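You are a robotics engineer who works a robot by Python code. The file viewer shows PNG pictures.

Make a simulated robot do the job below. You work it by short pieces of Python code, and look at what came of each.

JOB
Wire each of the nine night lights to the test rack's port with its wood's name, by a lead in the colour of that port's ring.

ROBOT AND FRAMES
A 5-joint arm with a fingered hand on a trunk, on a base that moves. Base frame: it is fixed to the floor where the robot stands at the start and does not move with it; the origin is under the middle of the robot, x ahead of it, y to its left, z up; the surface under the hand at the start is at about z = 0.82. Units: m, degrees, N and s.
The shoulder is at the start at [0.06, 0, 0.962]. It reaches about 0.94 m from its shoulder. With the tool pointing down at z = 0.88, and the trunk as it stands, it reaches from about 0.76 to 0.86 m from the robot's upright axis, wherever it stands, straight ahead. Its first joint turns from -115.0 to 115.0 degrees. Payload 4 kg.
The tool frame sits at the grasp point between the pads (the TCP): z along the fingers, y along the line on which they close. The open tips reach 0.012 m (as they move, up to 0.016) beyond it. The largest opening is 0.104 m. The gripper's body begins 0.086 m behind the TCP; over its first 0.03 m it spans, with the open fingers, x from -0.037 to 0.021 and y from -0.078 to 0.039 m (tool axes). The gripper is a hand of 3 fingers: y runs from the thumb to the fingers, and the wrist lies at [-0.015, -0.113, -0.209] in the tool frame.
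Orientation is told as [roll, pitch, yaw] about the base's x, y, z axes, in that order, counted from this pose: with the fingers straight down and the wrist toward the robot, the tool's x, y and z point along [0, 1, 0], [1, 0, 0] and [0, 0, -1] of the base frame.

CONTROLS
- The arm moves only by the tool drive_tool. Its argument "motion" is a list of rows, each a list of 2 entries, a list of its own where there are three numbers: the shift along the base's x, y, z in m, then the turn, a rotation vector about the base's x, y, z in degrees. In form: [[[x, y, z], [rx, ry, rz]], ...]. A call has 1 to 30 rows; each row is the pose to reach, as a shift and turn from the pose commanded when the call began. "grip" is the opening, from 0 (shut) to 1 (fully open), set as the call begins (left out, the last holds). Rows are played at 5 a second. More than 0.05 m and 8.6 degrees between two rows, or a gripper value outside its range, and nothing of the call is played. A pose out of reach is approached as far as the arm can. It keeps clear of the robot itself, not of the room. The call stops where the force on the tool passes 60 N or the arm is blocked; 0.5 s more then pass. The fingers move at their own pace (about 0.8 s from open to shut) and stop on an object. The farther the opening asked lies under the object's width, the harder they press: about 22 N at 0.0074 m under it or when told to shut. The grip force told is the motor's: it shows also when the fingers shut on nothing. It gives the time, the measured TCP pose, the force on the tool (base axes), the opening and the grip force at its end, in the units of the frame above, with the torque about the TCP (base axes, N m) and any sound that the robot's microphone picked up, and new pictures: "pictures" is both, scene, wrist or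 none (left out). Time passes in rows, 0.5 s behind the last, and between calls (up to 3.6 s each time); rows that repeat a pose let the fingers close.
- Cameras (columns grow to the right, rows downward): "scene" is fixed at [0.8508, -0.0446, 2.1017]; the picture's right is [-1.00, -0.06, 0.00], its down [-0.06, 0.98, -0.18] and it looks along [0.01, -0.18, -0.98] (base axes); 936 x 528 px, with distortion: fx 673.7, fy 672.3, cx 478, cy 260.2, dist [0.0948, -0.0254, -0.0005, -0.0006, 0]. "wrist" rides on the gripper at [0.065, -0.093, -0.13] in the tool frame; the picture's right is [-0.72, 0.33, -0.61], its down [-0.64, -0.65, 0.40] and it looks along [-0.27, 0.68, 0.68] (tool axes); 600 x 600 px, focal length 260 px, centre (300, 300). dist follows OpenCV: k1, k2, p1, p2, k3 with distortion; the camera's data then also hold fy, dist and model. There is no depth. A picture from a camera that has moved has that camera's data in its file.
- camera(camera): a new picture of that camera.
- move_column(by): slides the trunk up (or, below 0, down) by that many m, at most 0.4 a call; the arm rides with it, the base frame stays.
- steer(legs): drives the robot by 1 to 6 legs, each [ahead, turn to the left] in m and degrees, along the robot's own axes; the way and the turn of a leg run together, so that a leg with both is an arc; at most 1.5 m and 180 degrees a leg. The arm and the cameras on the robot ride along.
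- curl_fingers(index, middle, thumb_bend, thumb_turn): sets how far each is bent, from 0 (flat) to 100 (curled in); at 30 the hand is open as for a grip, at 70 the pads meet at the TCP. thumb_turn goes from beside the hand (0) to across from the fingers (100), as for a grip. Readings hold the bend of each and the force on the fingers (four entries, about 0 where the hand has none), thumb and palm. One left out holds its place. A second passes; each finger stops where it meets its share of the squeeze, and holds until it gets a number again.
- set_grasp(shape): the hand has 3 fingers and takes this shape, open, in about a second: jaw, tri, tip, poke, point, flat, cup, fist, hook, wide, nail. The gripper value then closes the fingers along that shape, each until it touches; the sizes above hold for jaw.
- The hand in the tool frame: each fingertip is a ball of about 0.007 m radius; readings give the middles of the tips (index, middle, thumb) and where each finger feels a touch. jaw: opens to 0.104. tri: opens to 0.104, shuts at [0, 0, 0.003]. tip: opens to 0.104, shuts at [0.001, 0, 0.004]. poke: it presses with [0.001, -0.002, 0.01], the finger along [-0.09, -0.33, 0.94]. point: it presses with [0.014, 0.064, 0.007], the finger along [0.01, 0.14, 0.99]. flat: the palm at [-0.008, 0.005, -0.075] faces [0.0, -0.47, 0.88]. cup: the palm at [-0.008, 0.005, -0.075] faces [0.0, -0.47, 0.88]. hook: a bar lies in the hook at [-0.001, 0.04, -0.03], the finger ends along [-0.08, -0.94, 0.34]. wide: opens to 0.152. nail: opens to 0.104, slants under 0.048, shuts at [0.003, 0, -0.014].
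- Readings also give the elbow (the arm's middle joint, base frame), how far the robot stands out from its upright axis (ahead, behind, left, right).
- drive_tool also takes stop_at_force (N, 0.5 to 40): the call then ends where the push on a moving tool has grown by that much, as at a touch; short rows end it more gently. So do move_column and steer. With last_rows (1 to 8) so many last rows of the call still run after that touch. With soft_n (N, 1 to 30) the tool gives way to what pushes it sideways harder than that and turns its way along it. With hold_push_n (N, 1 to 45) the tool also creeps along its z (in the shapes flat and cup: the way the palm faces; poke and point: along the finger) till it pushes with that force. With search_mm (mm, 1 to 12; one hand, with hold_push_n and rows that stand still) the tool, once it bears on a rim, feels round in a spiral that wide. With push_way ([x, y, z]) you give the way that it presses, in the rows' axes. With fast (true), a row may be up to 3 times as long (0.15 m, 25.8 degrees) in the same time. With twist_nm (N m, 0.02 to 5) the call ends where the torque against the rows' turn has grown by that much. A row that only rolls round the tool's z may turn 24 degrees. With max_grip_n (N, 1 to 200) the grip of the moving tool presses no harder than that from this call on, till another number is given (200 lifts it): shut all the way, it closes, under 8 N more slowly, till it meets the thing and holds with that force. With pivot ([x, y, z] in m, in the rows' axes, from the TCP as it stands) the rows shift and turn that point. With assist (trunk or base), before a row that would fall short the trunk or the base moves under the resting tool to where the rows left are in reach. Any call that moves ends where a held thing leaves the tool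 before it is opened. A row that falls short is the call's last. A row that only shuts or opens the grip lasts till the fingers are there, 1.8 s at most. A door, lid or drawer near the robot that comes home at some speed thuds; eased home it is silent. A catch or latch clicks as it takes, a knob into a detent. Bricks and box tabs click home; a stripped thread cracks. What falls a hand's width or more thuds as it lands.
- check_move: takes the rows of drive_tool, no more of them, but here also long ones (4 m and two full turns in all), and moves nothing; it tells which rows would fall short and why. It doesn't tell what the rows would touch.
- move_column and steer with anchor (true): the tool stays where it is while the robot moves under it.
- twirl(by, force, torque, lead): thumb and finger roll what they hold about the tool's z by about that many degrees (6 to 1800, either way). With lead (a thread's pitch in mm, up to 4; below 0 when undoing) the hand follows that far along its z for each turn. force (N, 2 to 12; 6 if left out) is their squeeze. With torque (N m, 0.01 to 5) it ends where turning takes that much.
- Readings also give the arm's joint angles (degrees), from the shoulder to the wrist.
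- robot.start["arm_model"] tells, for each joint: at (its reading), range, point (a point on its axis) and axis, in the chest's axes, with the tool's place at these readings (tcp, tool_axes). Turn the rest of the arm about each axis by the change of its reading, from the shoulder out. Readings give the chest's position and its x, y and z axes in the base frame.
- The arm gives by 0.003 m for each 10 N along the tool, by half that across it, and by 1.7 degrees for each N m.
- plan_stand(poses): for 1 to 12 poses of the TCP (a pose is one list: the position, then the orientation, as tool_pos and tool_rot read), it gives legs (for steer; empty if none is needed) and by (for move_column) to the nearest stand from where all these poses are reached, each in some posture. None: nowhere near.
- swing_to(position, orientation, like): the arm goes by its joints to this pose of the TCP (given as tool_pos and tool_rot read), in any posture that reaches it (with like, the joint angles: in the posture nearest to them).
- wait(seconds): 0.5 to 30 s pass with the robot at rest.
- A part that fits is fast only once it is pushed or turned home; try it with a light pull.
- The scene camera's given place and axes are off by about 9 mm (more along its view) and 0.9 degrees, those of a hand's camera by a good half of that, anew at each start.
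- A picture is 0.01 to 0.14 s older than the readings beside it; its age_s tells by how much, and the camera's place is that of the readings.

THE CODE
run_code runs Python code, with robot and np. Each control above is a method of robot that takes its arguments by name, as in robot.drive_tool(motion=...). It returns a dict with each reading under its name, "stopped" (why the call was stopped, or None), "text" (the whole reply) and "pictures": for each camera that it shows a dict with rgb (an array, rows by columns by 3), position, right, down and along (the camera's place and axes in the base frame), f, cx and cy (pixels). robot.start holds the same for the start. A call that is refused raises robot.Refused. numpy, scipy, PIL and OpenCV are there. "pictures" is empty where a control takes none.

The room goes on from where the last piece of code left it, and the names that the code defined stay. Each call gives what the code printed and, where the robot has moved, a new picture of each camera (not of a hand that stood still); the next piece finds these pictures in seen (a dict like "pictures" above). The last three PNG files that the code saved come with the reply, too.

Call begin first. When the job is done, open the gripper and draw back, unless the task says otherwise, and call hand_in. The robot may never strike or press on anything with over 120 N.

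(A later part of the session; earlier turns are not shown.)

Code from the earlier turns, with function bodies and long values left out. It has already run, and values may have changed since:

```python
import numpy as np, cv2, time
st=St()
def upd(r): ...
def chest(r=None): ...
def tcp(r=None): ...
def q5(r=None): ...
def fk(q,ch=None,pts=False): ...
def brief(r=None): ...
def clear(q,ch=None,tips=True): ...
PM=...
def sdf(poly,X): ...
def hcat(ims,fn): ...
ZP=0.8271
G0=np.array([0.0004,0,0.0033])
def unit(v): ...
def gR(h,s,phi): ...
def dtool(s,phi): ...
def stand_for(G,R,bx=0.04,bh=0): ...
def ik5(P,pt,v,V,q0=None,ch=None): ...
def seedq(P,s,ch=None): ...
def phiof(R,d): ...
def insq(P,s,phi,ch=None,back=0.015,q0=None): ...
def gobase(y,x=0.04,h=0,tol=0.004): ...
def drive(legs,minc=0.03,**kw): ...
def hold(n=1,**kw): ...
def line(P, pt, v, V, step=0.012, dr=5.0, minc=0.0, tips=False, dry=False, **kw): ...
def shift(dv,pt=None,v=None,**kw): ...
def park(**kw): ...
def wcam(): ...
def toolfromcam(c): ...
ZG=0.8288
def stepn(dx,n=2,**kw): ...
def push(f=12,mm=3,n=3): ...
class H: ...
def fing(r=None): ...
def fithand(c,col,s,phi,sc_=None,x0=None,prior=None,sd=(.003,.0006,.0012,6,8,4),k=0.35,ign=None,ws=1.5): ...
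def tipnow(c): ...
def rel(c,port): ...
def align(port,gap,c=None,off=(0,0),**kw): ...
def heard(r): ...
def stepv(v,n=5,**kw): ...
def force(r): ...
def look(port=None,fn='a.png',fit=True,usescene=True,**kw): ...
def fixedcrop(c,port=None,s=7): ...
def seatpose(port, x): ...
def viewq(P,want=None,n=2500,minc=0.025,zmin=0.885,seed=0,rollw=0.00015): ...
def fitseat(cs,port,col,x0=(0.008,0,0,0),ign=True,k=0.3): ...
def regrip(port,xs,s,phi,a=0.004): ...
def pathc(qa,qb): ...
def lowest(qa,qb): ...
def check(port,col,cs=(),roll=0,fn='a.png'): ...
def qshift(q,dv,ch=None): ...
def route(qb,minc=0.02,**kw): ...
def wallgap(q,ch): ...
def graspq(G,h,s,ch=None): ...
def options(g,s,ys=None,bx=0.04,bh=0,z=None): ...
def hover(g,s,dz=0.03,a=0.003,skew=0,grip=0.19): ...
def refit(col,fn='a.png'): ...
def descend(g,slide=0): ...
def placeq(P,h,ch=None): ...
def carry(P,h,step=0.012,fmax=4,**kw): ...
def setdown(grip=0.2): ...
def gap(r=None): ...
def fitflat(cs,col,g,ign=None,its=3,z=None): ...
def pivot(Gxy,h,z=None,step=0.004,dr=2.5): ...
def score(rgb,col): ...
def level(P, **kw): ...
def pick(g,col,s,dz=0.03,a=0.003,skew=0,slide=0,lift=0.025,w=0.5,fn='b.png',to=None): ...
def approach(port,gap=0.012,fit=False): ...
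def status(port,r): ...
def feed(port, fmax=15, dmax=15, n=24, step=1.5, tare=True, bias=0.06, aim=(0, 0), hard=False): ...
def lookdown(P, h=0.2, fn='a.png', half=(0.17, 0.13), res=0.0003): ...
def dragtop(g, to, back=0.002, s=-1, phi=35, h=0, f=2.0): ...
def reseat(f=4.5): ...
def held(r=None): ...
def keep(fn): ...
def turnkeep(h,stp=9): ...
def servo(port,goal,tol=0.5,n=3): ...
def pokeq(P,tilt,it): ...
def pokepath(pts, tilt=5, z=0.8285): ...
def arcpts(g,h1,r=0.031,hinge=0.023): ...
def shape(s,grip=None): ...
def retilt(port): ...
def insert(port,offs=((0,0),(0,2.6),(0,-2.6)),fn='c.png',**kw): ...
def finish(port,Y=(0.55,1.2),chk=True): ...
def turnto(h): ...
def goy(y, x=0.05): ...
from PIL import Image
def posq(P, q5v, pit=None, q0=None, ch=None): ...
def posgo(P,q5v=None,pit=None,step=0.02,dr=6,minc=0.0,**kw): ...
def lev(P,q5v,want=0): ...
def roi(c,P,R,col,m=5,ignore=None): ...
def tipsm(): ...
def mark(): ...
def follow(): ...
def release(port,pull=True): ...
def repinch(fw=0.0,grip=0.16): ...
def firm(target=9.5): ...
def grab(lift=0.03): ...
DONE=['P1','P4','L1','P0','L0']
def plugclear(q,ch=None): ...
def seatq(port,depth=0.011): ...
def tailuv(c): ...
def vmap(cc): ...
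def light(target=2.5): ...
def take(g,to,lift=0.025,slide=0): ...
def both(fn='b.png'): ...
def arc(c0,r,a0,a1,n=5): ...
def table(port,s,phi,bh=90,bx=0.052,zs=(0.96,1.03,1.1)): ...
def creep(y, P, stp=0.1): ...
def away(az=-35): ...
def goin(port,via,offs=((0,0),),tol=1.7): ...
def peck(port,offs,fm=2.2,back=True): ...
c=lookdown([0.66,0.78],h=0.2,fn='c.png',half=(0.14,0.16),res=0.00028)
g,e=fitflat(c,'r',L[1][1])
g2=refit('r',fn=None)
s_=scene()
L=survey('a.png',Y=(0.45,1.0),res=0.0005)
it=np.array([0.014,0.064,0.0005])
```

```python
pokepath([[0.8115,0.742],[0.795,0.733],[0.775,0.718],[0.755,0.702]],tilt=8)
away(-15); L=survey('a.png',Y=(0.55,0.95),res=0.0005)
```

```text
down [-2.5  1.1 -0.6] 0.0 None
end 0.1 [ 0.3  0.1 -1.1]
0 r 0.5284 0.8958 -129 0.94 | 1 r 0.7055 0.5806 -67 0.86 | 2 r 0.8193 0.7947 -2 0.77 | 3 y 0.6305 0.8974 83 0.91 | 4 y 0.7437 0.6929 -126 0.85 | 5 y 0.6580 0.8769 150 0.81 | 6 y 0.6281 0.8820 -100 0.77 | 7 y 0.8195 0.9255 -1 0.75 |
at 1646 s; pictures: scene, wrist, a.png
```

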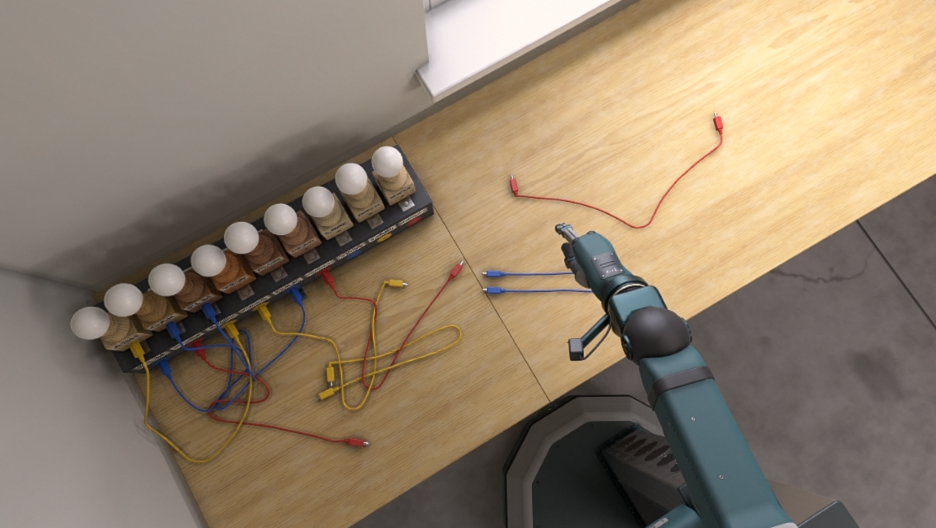

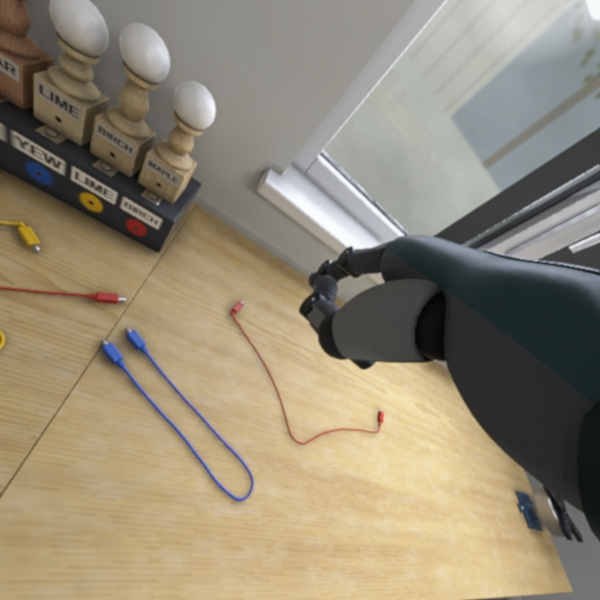

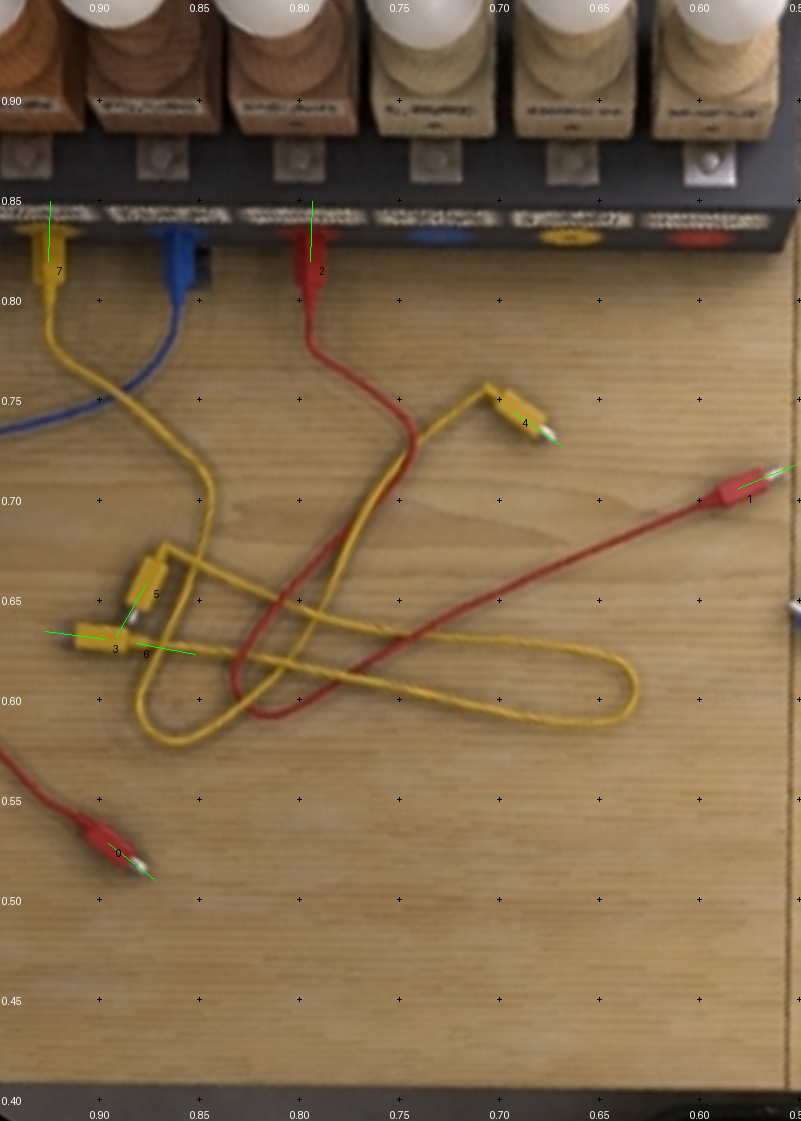

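```python
shape('tip',0.19); goy(0.57); upd(robot.move_column(by=0.035)); brief()
g,e=fitflat(scene(),'y',L[4][1]); print(g,e)
for sk in(0,5,10): options(g+[0,0,sk],-1)
for h in(-42,-40,-38): print(h,graspq(np.r_[0.745,0.675,ZG],h,-1))
for phi in(42,46):
    q,e=insq(PM['L5'],-1,phi,back=0.014); print(phi,q.round(0),e<1e-4,clear(q,chest(),False),plugclear(q),round(np.degrees(np.arcsin(-fk(q)[1][2,1]))))
hover(g,-1,a=0.002,skew=4); g2=refit('y')
```

```text
base [ 0.051  0.57  89.808]
t 1650.7 stop None | p [0.5759 0.5057 1.1341] q [104.7   4.6 107.7  25.7   0.1] F [0.4 0.3 1.4] w 0.0174 g 0.0 | chest [0.0519 0.5692 1.0975] 89.76 
[   0.7437    0.6929 -125.6003] 0.1652210648865713
None (array([ 88.,  54.,  93., -16.,  50.]), np.float64(-35.6), (0.014, 'bench', 10))
None (array([88., 53., 90., -9., 43.]), np.float64(-29.1), (0.0148, 'bench', 10))
None (array([87., 53., 88., -4., 36.]), np.float64(-23.6), (0.0154, 'bench', 10))
-42 (array([ 84.0711,  53.2831,  93.5867, -21.3341, -57.4583]), np.float64(43.317460297891394))
-40 (array([ 83.918 ,  53.6542,  95.0781, -25.7474, -60.7387]), np.float64(47.039721005611376))
-38 (array([ 83.7608,  54.2993,  96.5736, -30.908 , -64.2675]), np.float64(51.302910109366486))
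42 [  75.   70.   34.   42. -100.] True (0.0062, 'rack', 10) (0.0584, 'P5', 10) 36
46 [  75.   66.   43.   34. -103.] True (0.0052, 'rack', 10) (0.0571, 'P5', 10) 36
hover [87. 50. 92. -8. 44.] phi -30.5
refit [   0.7406    0.6922 -127.1385] d [-3.1 -0.6 -1.5] 0.491 7
at 1655 s; pictures: scene, wrist, a.png
```

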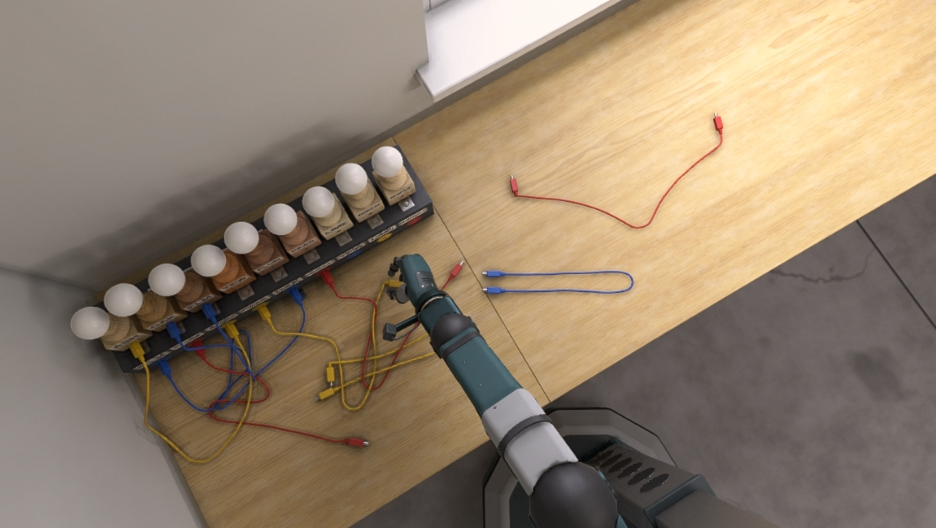

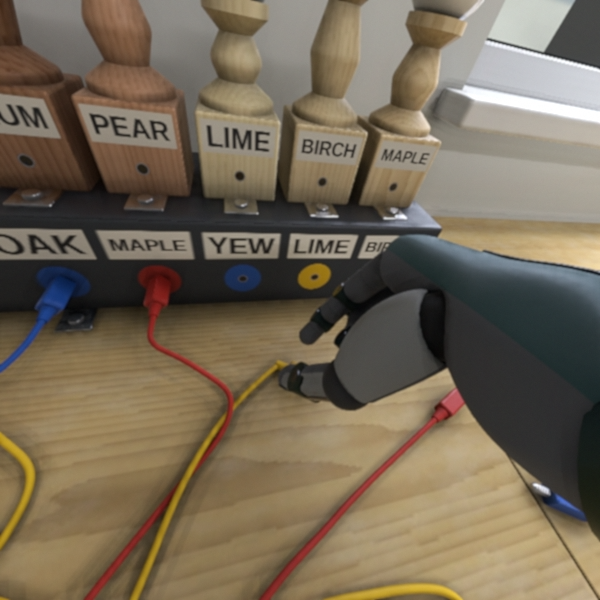

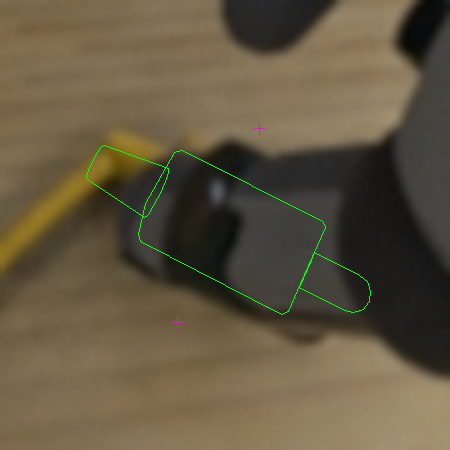

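```python
H.skew=2
descend(g); light()
pivot([0.748,0.68],-90,z=0.8294); pivot([0.755,0.655],-60,z=0.8294); firm(6)
shift([0,0,0.008],step=0.004); posgo([0.77,0.60,0.84],step=0.006); posgo([0.755,0.645,0.84],step=0.008)
p,R=tcp(); print(q5(), graspq(np.r_[0.755,0.65,ZG],-43,-1))
s_=scene(); top(s_,'a.png',Y=(0.5,0.95),X=(0.52,0.88),res=0.0005)
```

```text
down k 1 err along,left,up [ 0.4 -0.3  1.4] [0.0, 0.0, 0.0, 0.0, 3.1, 0.0]
  w 0.0055 g 2.8 ff 4.1 7.0 tips [0.0001, 0.0117, 0.0043] [0.0013, -0.0128, 0.0037] touch [[0.0019, 0.0069, 0.0052], None, [-0.0018, -0.0102, 0.0071]] F [-0.8  0.3  3. ]
pivot phi -2.2 [0.7459 0.6783 0.8292]
  w 0.0047 g 3.7 ff 5.1 6.5 tips [0.0001, 0.0117, 0.0043] [-0.0004, -0.0122, 0.0037] touch [[0.0011, 0.0059, 0.0039], None, [0.0016, -0.0088, 0.0059]] F [0.5 1.4 3.6]
pivot phi 22.8 [0.7554 0.656  0.8298]
  w 0.005 g 2.7 ff 5.6 5.8 tips [0.0001, 0.0117, 0.0043] [-0.0004, -0.0122, 0.0037] touch [[0.0011, 0.005, 0.0046], None, [-0.0005, -0.0068, 0.0047]] F [0.8 0.2 2.7]
at [0.77  0.601 0.839] heading -64 pitch 0 roll 0 F [1.  0.6 0.2] True
at [0.754 0.644 0.839] heading -61 pitch 0 roll 0 F [-0.4  0.1  0.2] True
[ 87.8  53.6  81.9   1.9 -35.2] (array([ 86.1019,  54.3677,  92.292 , -22.5157, -59.2626]), np.float64(45.35009918577283))
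at 1672 s; pictures: scene, wrist, a.png
```

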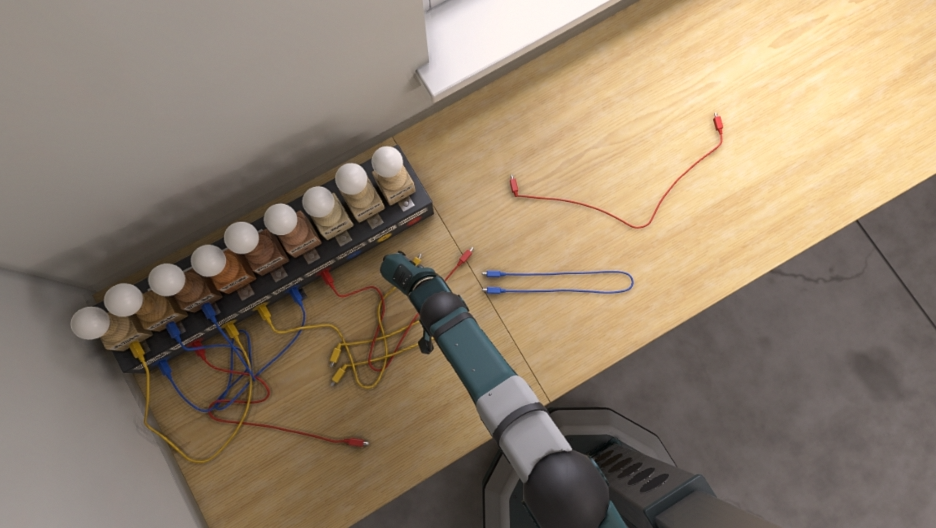

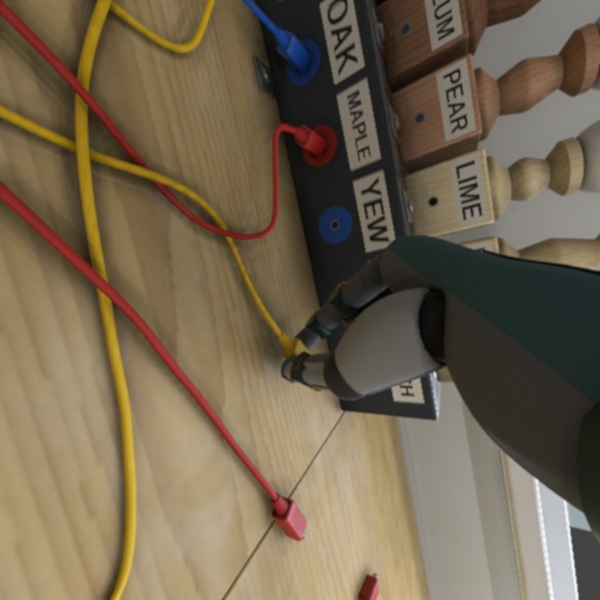

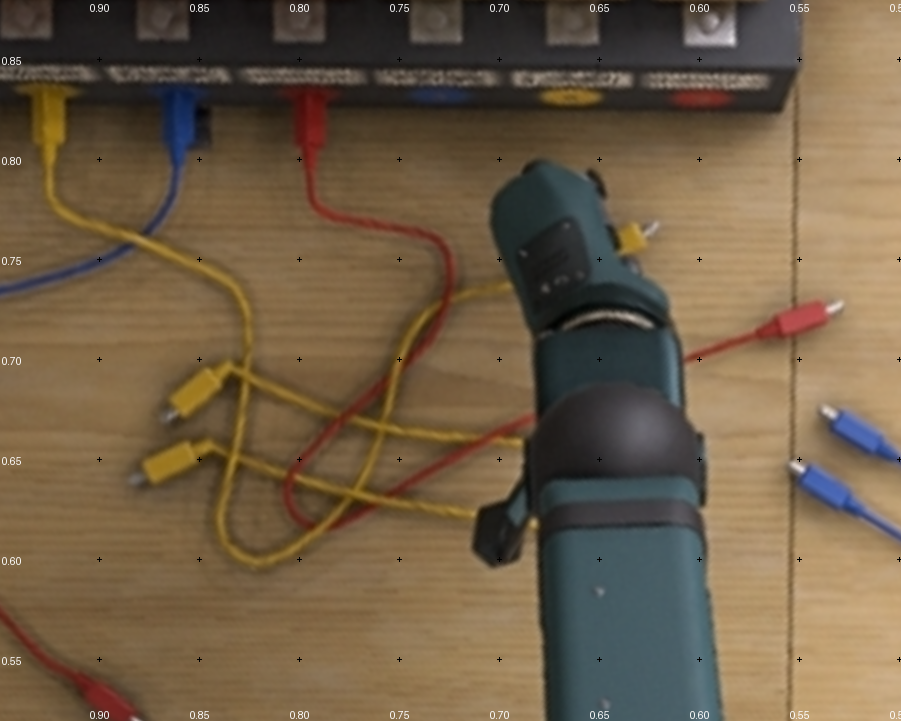

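```python
firm(8.5); fing()
posgo([0.77,0.70,0.92],step=0.008); posgo([0.79,0.77,0.985],step=0.008); hold(2)
s_=scene(); top(s_,'a.png',Y=(0.5,0.95),X=(0.52,0.88),res=0.0005); c=wcam(); Image.fromarray(c['rgb']).save('b.png')
posgo([0.76,0.69,0.89],step=0.01); posgo([0.755,0.66,0.845],step=0.008); fing()
```

```text
w 0.0038 g 7.6 ff 8.4 8.4 tips [0.0014, 0.0097, 0.0043] [0.0007, -0.0106, 0.0027] touch [[0.0006, 0.0063, 0.0042], None, [-0.0001, -0.0057, 0.0041]] F [ 0.2 -0.5 -0.2]
at [0.769 0.7   0.92 ] heading -56 pitch 0 roll -0 F [ 0.1 -0.3 -0.7] True
at [0.789 0.77  0.984] heading -51 pitch 0 roll 0 F [-0.1 -0.9 -0.1] True
at [0.76 0.69 0.89] heading -57 pitch 0 roll 0 F [ 0.7 -1.1  1. ] True
at [0.755 0.66  0.842] heading -59 pitch 0 roll 0 F [-0.1 -0.4  0.5] True
  w 0.0036 g 6.7 ff 8.0 8.2 tips [0.0014, 0.0097, 0.0043] [0.0013, -0.0121, 0.0036] touch [[0.0015, 0.0046, 0.0042], None, [0.0012, -0.0072, 0.0033]] F [-0.1 -0.4  0.5]
at 1687 s; pictures: scene, wrist, a.png, b.png
```

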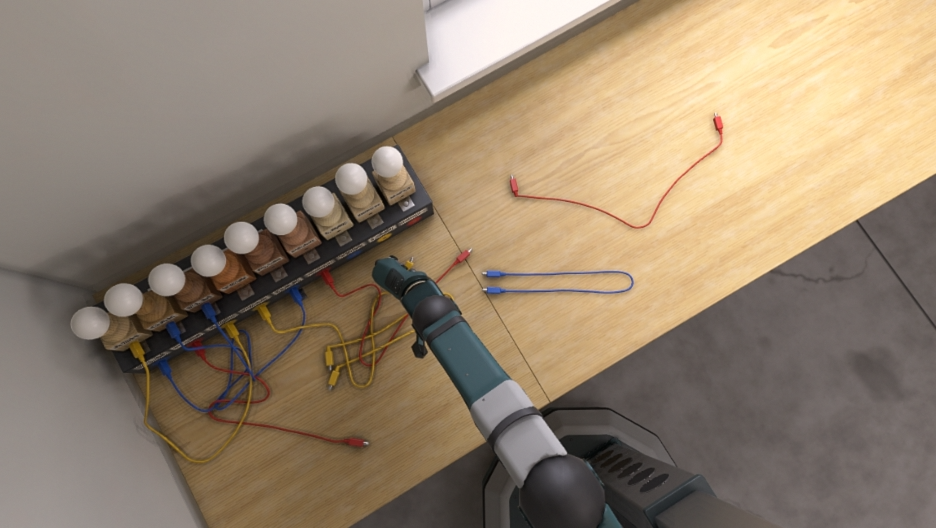

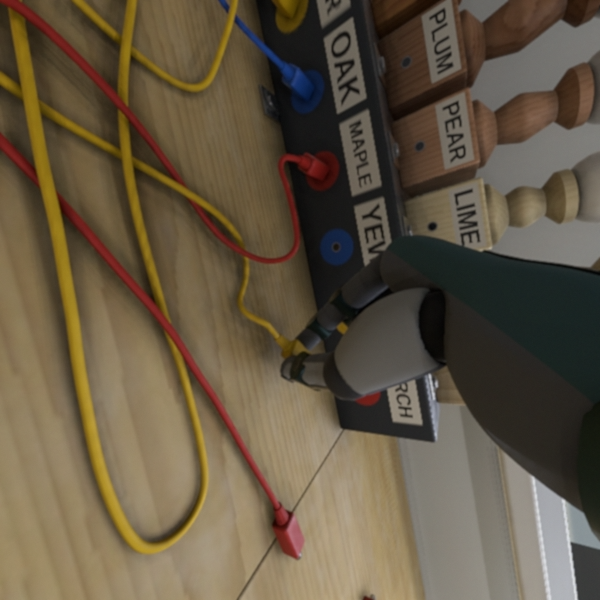

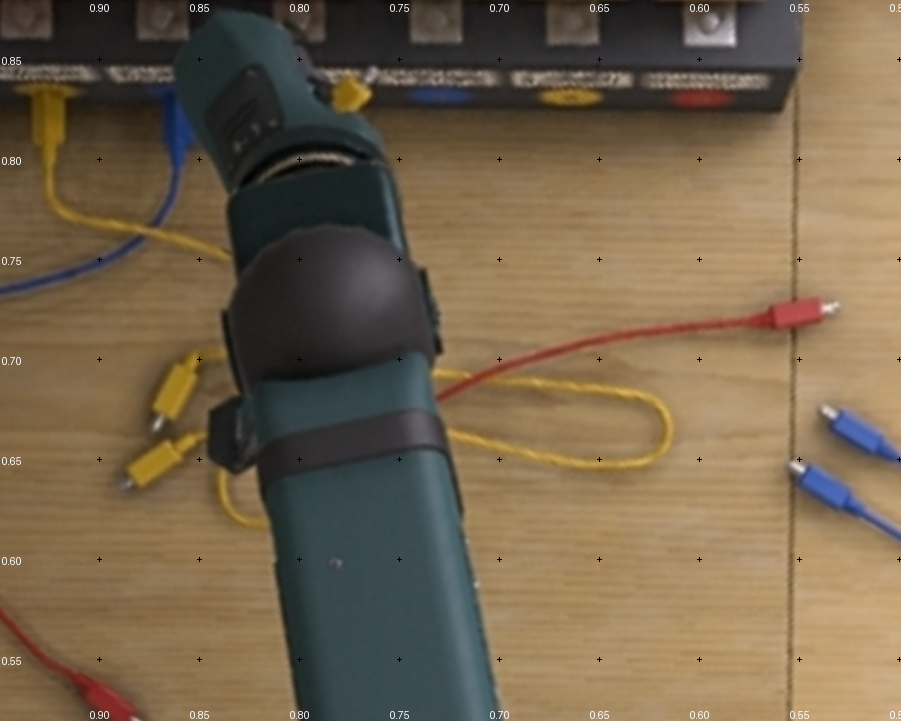

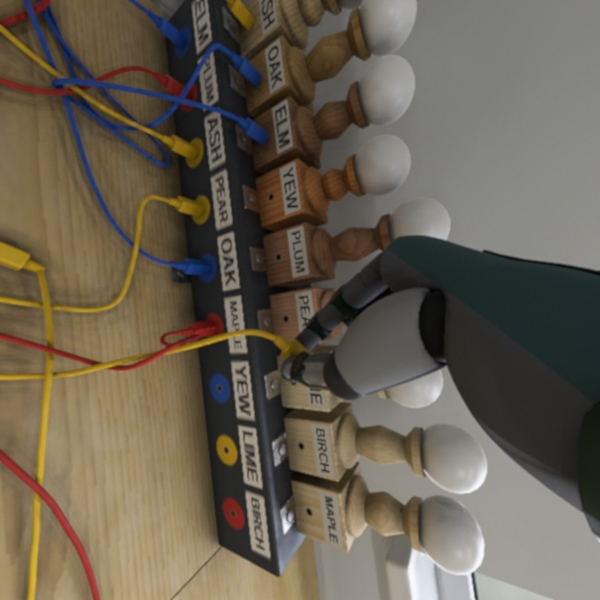

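```python
code='''
def relevel(xy,hs,a=0.003,lift=0.02):
    p,R=tcp(); G=p+R@G0; shift([0,0,0.8300-G[2]],step=0.004,stop_at_force=3); hold(3,grip=0,max_grip_n=3)
    for h in hs: pivot(xy,h,z=0.8291)
    p,R=tcp(); H.x=np.r_[a,0,ZP-(p+R@G0)[2],0,0,0]
    ok=grab(lift); H.xp=H.x.copy(); mark(); both(); return ok
'''
exec(code); open('/workdir/lib34.py','a').write(code)
relevel([0.755,0.66],[-59,-42])
```

```text
pivot phi 23.3 [0.7543 0.6592 0.829 ]
  w 0.0049 g 2.7 ff 2.8 4.5 tips [0.0007, 0.0092, 0.0037] [-0.0005, -0.0114, 0.0033] touch [[0.001, 0.0044, 0.004], None, [0.0017, -0.0122, 0.0083]] F [ 0.  -0.5  3. ]
pivot phi 45.7 [0.7568 0.6615 0.829 ]
  w 0.0049 g 2.8 ff 2.5 2.6 tips [0.0007, 0.0079, 0.0038] [0.0005, -0.0117, 0.003] touch [[0.0009, 0.0037, 0.0036], None, [0.0009, -0.0079, 0.0027]] F [0.1 0.  0.5]
  w 0.0037 g 9.7 ff 9.1 9.1 tips [0.0007, 0.0079, 0.0038] [0.001, -0.0094, 0.0032] touch [[0.0008, 0.0051, 0.0038], None, [0.0005, -0.0065, 0.0031]] F [-0.2  0.5 -0.5]
nominal a,l,u [ 3.   0.  -1.9] r,p,y [0. 0. 0.] | fit a,l,u [ -5.6 -13.1   1.7] r,p,y [ -8.5  -0.5 -17.3] 0.265
at 1697 s; pictures: scene, wrist, b.png
```

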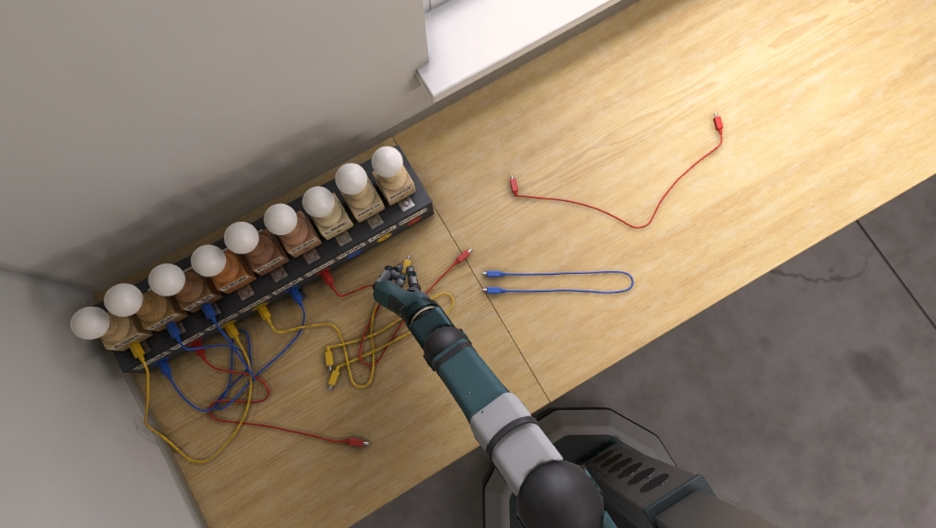

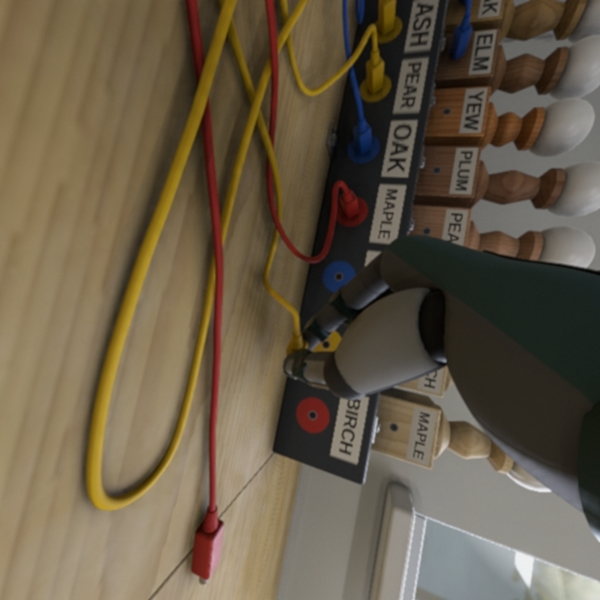

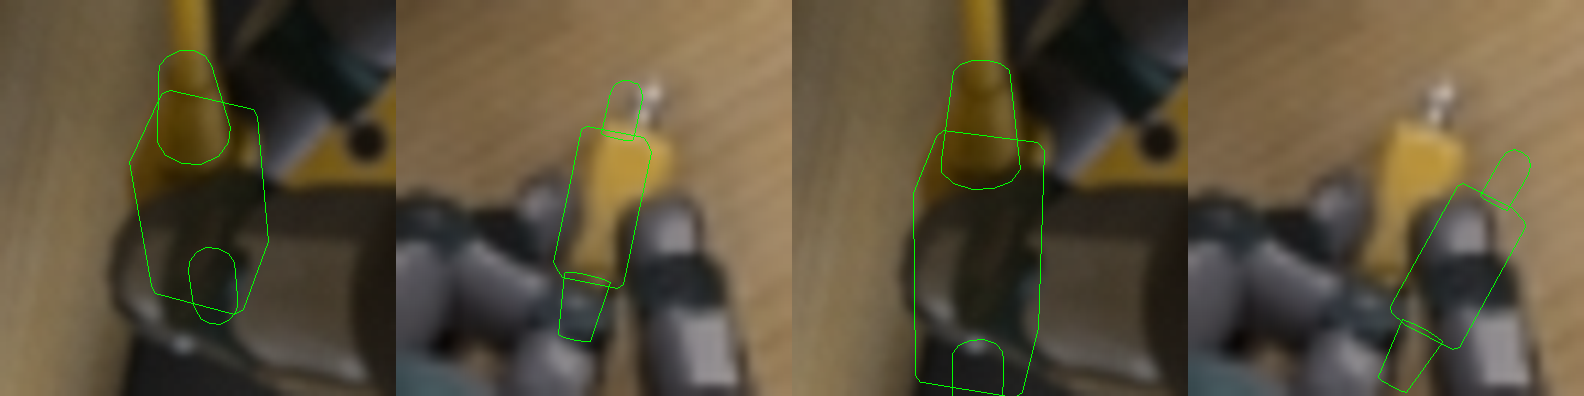

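```python
H.x=np.array([0.0038,-0.0009,-0.002,0,0.5,-5]); H.x0=H.x.copy(); t00=tailuv(wcam())
carry([0.765,0.70,0.89],-30,step=0.008); carry([0.80,0.775,0.93],-5,step=0.008); approach('L5',0.012); hold(2); print(tailuv(wcam())-t00)
c,_=look('L5',fit=False); q=seatq('L5')
```

```text
carried F [-0.2 -0.1  0.5] w 0.0034 
carried F [-0.1 -0.7 -0.3] w 0.0034 
at port q [  74.7   62.2   49.3   35.9 -107.5] roll 39
  w 0.0034 g 10.0 ff 9.1 9.2 tips [0.0012, 0.0071, 0.004] [0.0028, -0.0096, 0.0024] touch [[0.0009, 0.0051, 0.0038], None, [0.0011, -0.0063, 0.0031]] F [-0.2 -0.8 -0.1]
[-1.0928 -0.0426]
tip [-11.4   1.4  -1.3] yaw,pitch [-0.  -0.3] ['P6', 'L6', 'P7', 'L7']
seat q [  75.   69.   36.   42. -108.] True (0.0056, 'rack', 10) (0.0573, 'P5', 10)
at 1704 s; pictures: scene, wrist, a.png
```

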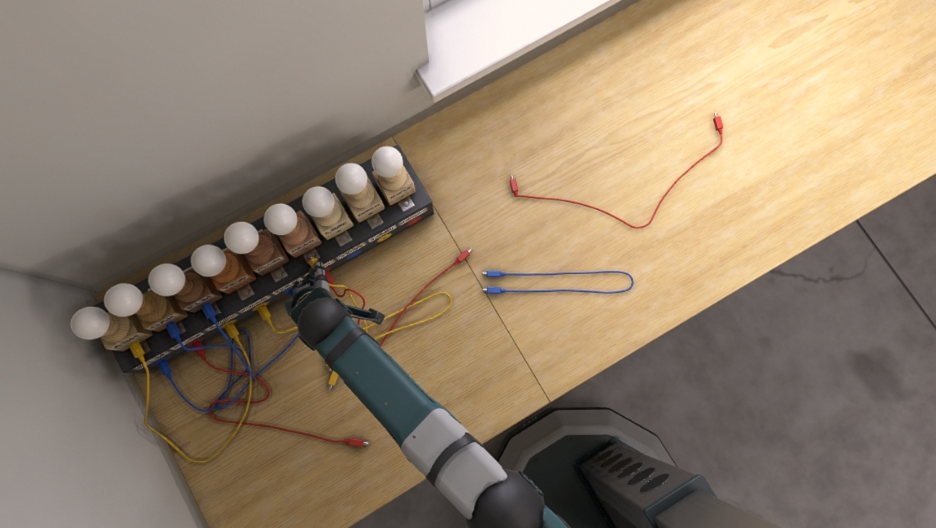

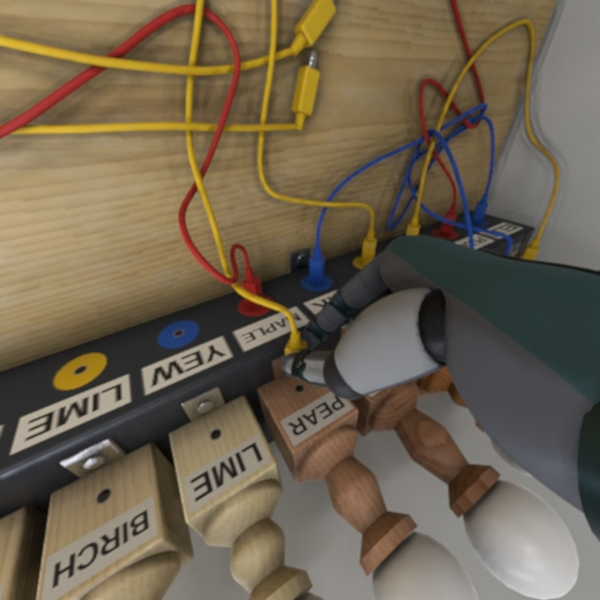

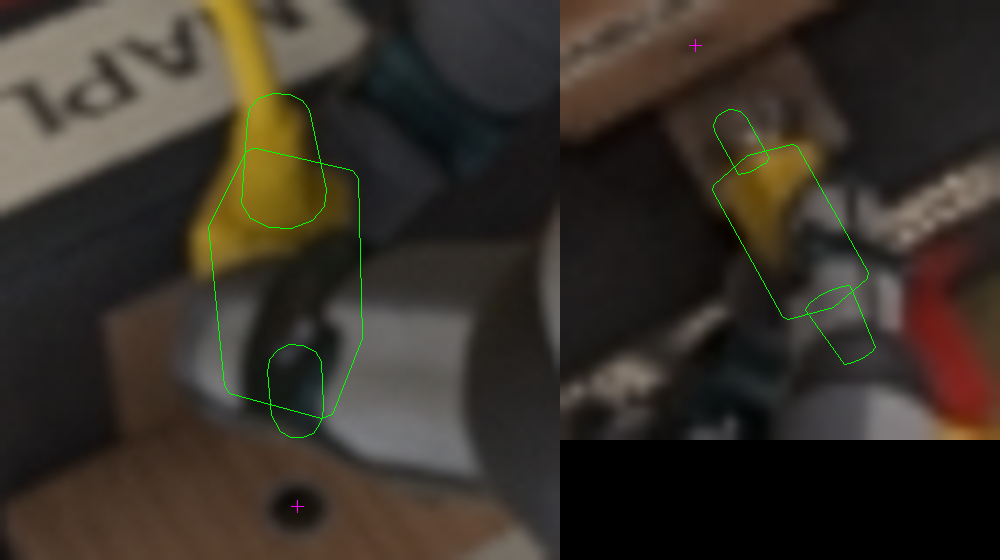

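```python
H.x=np.array([0.0040,-0.0015,-0.0034,-8,0.0,-8]); c,_=look('L5',fit=False)
```

```text
tip [-11.1  -0.7  -1.1] yaw,pitch [-2.  2.] ['P6', 'L6', 'P7', 'L7']
at 1704 s; pictures: a.png
```

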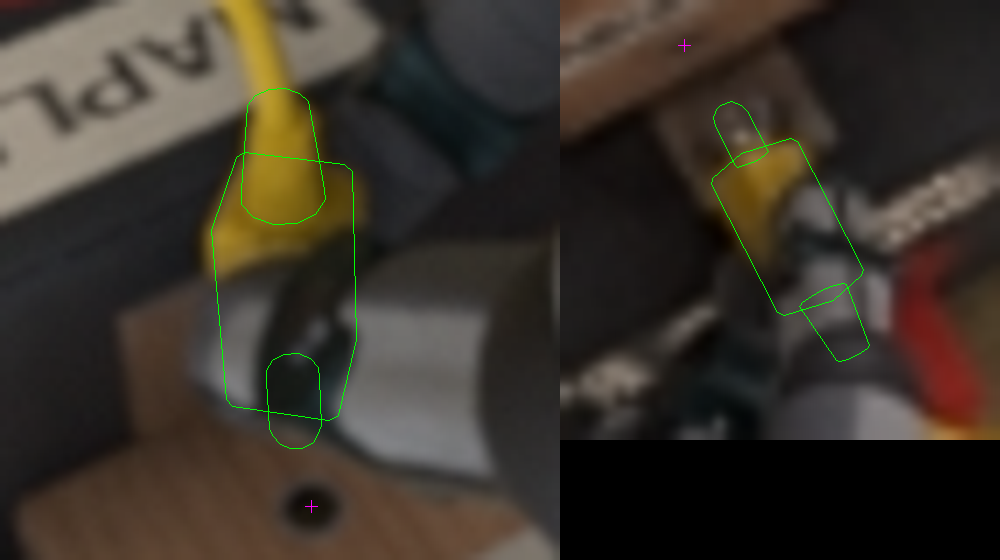

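```python
q=seatq('L5'); ok=insert('L5',offs=((0,0),))
```

```text
seat q [  75.   73.   28.   49. -110.] True (0.0064, 'rack', 10) (0.058, 'P5', 10)
[0. 0.] -0.5(0.0,0.1) F-0.4(0.0,-0.2) t0.1,-0.4 | 0.6(-0.5,-0.2) F-0.1(0.4,0.2) t0.2,-0.5 | 1.3(0.3,0.4) F0.1(0.0,-0.2) t0.1,-0.5 | 2.6(0.4,0.3) F-0.6(-0.4,0.5) t-0.4,-1.2 | 2.5(0.4,0.4) F-0.6(-0.3,0.2) t-0.1,-1.0 | 3.4(-0.3,-0.2) F-1.4(-0.5,0.6) t0.1,-0.7
4.6(0.1,0.4) F-2.8(-0.4,0.2) | 5.9(-0.0,-0.1) F-4.8(-0.4,1.6) | 6.7(-0.0,0.1) F-5.7(-0.2,0.9) | 7.6(0.2,-0.2) F-7.7(-0.5,1.6) | 8.3(-0.2,-1.3) F-9.2(-0.1,1.8) | 11.1(0.1,-0.6) F-7.9(0.6,0.9) | 12.2(0.3,-0.2) F-8.0(0.3,0.2) {'heard': 'snap'} | 12.7(0.6,-0.1) F-11.1(0.3,-0.5)
  w 0.0031 g 22.3 ff 23.1 21.8 tips [0.0017, 0.0071, 0.0037] [0.0031, -0.0084, 0.0029] touch [[0.0023, 0.0046, 0.0024], None, [0.003, -0.0071, 0.0026]] F [-11.3   0.3  -0.7]
SNAP
at 1724 s; pictures: scene, wrist, c.png
```

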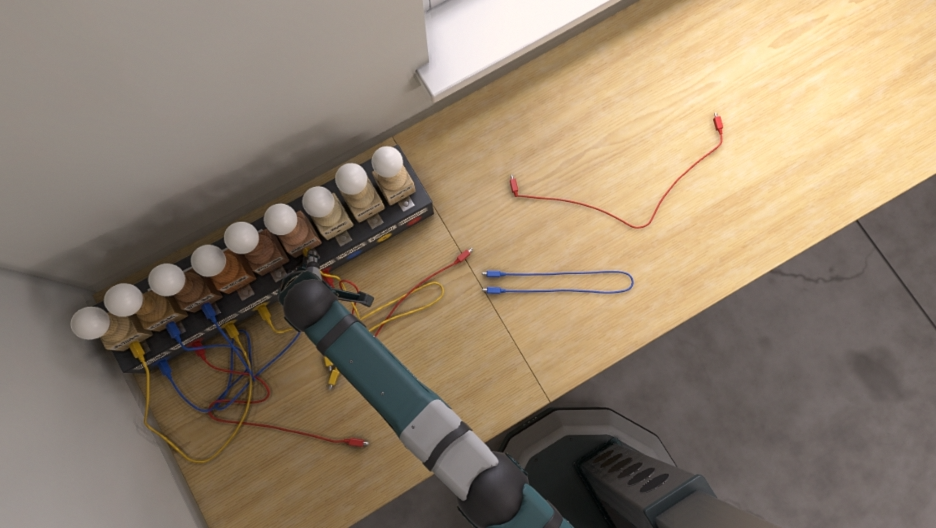

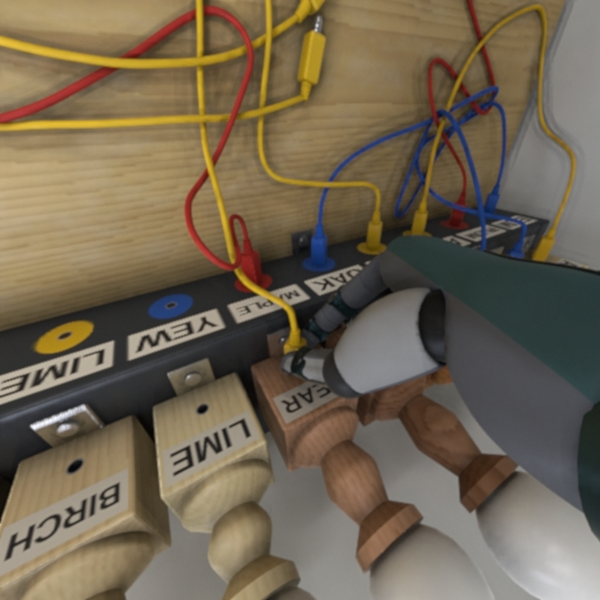

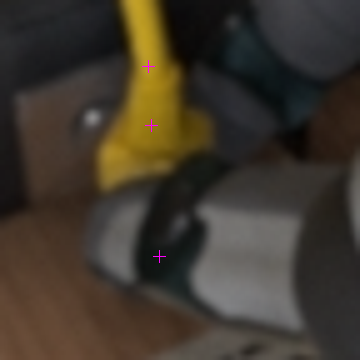

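```python
L=finish('L5',Y=(0.45,1.1)); DONE.append('L5')
```

```text
13.2(0.5,-0.1) F-15.4(0.5,-0.8)
light pull [ 2.8 -0.9  0.8] {}
L5 depth 9.7 roll 41 pitch 3.0 yaw 3.5 0.182
0 r 0.5284 0.8959 -129 0.93 | 1 r 0.7226 0.5543 -81 0.82 | 2 r 0.8171 0.7971 5 0.73 | 3 r 0.8093 1.0562 9 0.69 | 4 y 0.6515 0.8732 129 0.89 | 5 y 0.6856 0.8673 157 0.84 | 6 y 0.8191 0.9901 -1 0.77 | 7 y 0.8191 0.9257 -1 0.75 | 8 b 0.6364 0.5381 57 0.9 | 9 b 0.6635 0.5219 58 0.89 | 10 b 0.7957 1.0039 -174 0.62 |
at 1747 s; pictures: scene, wrist, a.png, b.png
```

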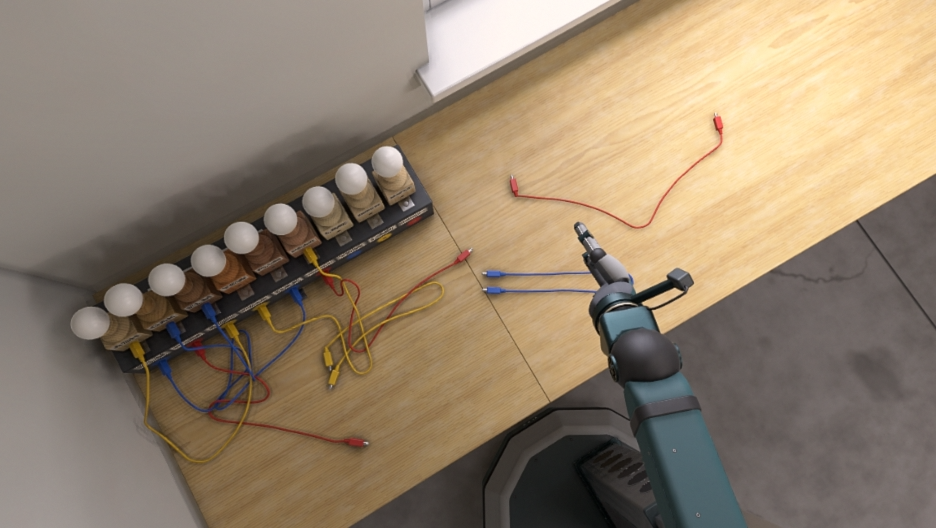

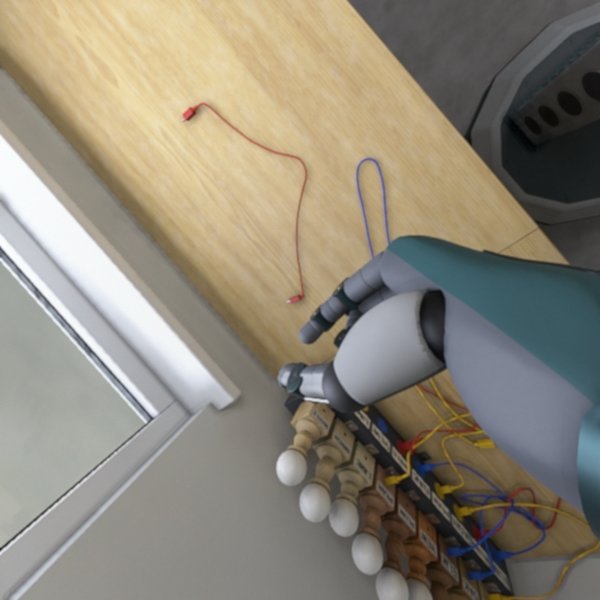

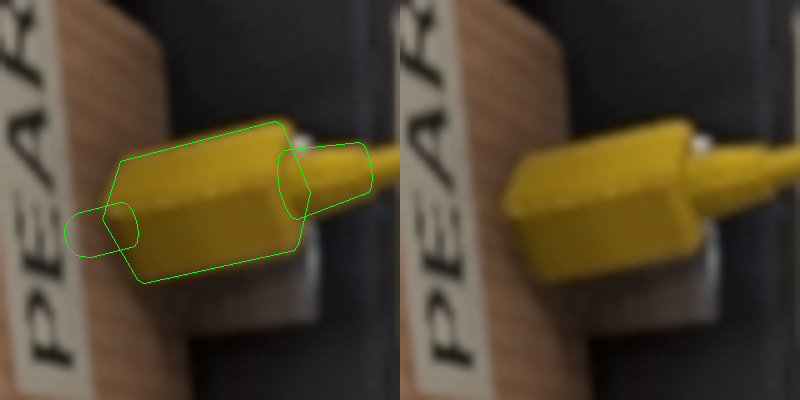

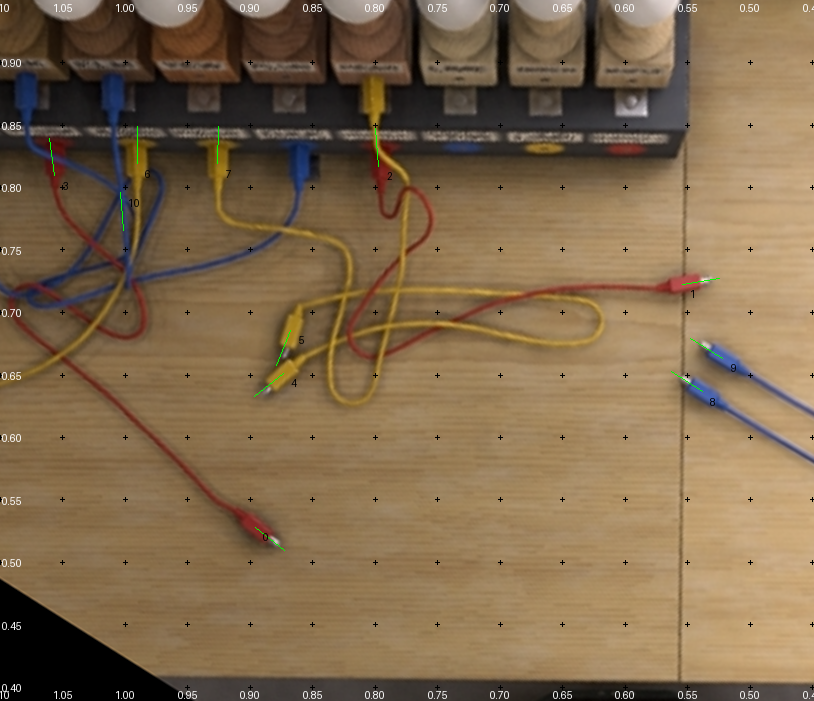

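```python
goy(0.40); g,e=fitflat(scene(),'y',L[5][1]); print(g,e)
for sk in(0,-6,-12): options(g+[0,0,sk],1)
hover(g,1,a=0.002,skew=-6,grip=0.18); g2=refit('y')
```

```text
base [ 0.051  0.397 89.828]
[  0.6856   0.8673 157.3021] 0.1774002860055683
None (array([ 56.,  62.,  69.,   3., -43.]), np.float64(-29.7), (0.0132, 'bench', 10))
None (array([ 56.,  63.,  65.,   9., -36.]), np.float64(-23.3), (0.0141, 'bench', 10))
None (array([ 57.,  64.,  62.,  14., -28.]), np.float64(-17.8), (0.0148, 'bench', 10))
hover [ 56.  60.  66.  12. -36.] phi -23.4
refit [  0.6846   0.8666 162.41  ] d [-1.  -0.8  5.1] 0.303 1
at 1758 s; pictures: scene, wrist, a.png
```

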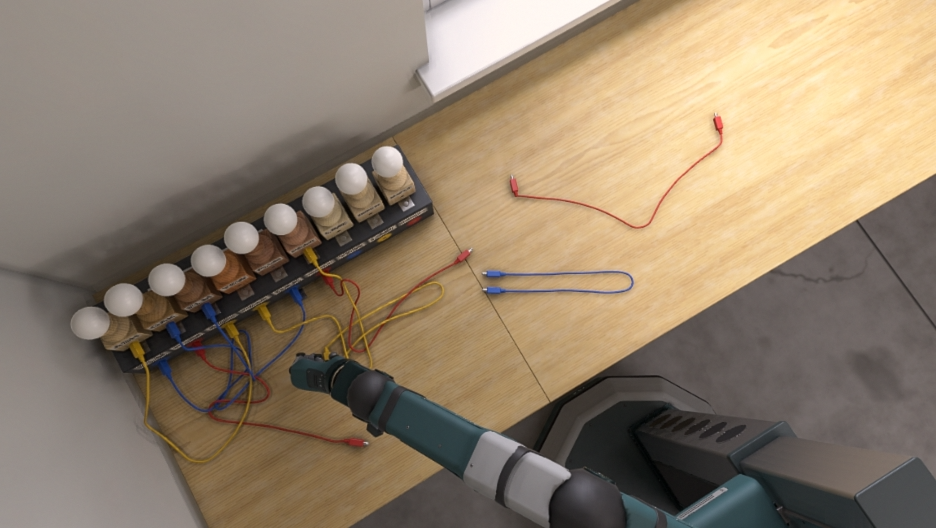

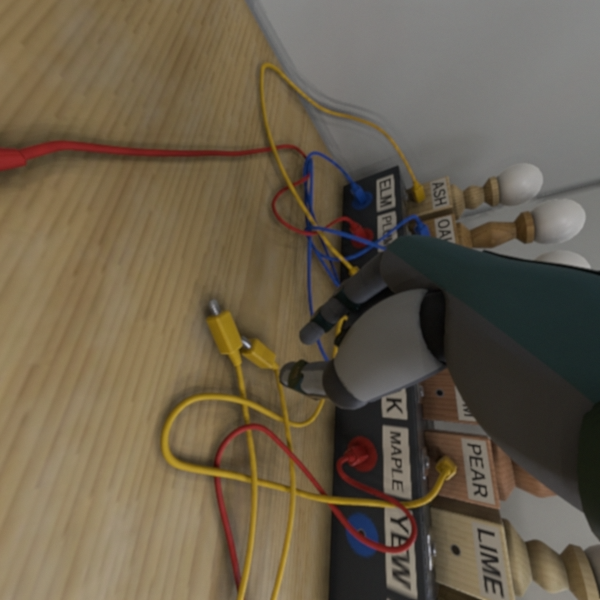

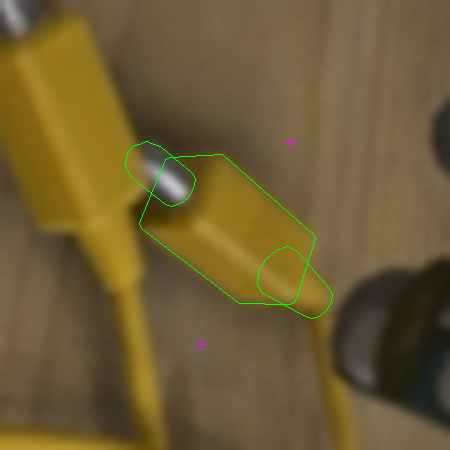

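```python
gg=0.7*H.g+0.3*g2; gg[2]=157
descend(gg); light(); pivot([0.69,0.885],120,z=0.8294); firm(8)
shift([0,0,0.010],step=0.005); fing(); posgo([0.665,0.94,0.842],step=0.006); posgo([0.635,0.99,0.85],step=0.006); hold(2)
s_=scene(); top(s_,'a.png',Y=(0.5,1.05),X=(0.52,0.88),res=0.0005)
```

```text
down k 3 err along,left,up [-0.6 -1.   1. ] [0.0, 0.0, 0.1, 0.1, 1.5, 0.1]
  w 0.0053 g 3.2 ff 6.7 4.5 tips [0.001, 0.0117, 0.0052] [-0.0001, -0.0126, 0.0034] touch [[0.001, 0.0091, 0.0082], None, [0.001, -0.0067, 0.0037]] F [0.2 0.7 2.2]
pivot phi 1.9 [0.6894 0.8839 0.8297]
  w 0.0047 g 3.4 ff 7.4 5.9 tips [0.0005, 0.0096, 0.0037] [-0.0001, -0.013, 0.003] touch [[0.0012, 0.008, 0.0074], None, [0.0008, -0.009, 0.0046]] F [-0.4 -2.9  4.8]
  w 0.0051 g 5.9 ff 6.7 6.6 tips [0.0011, 0.0109, 0.0051] [0.0001, -0.0095, 0.0029] touch [[-0.0005, 0.0066, 0.0036], None, [0.0014, -0.0044, 0.0035]] F [-1.1  0.6  0.7]
at [0.664 0.94  0.842] heading 124 pitch -0 roll 0 F [ 0.1 -0.7 -1.4] True
at [0.638 0.991 0.85 ] heading 128 pitch -0 roll 0 F [ 0.8  0.2 -0.4] True
at 1774 s; pictures: scene, wrist, a.png
```

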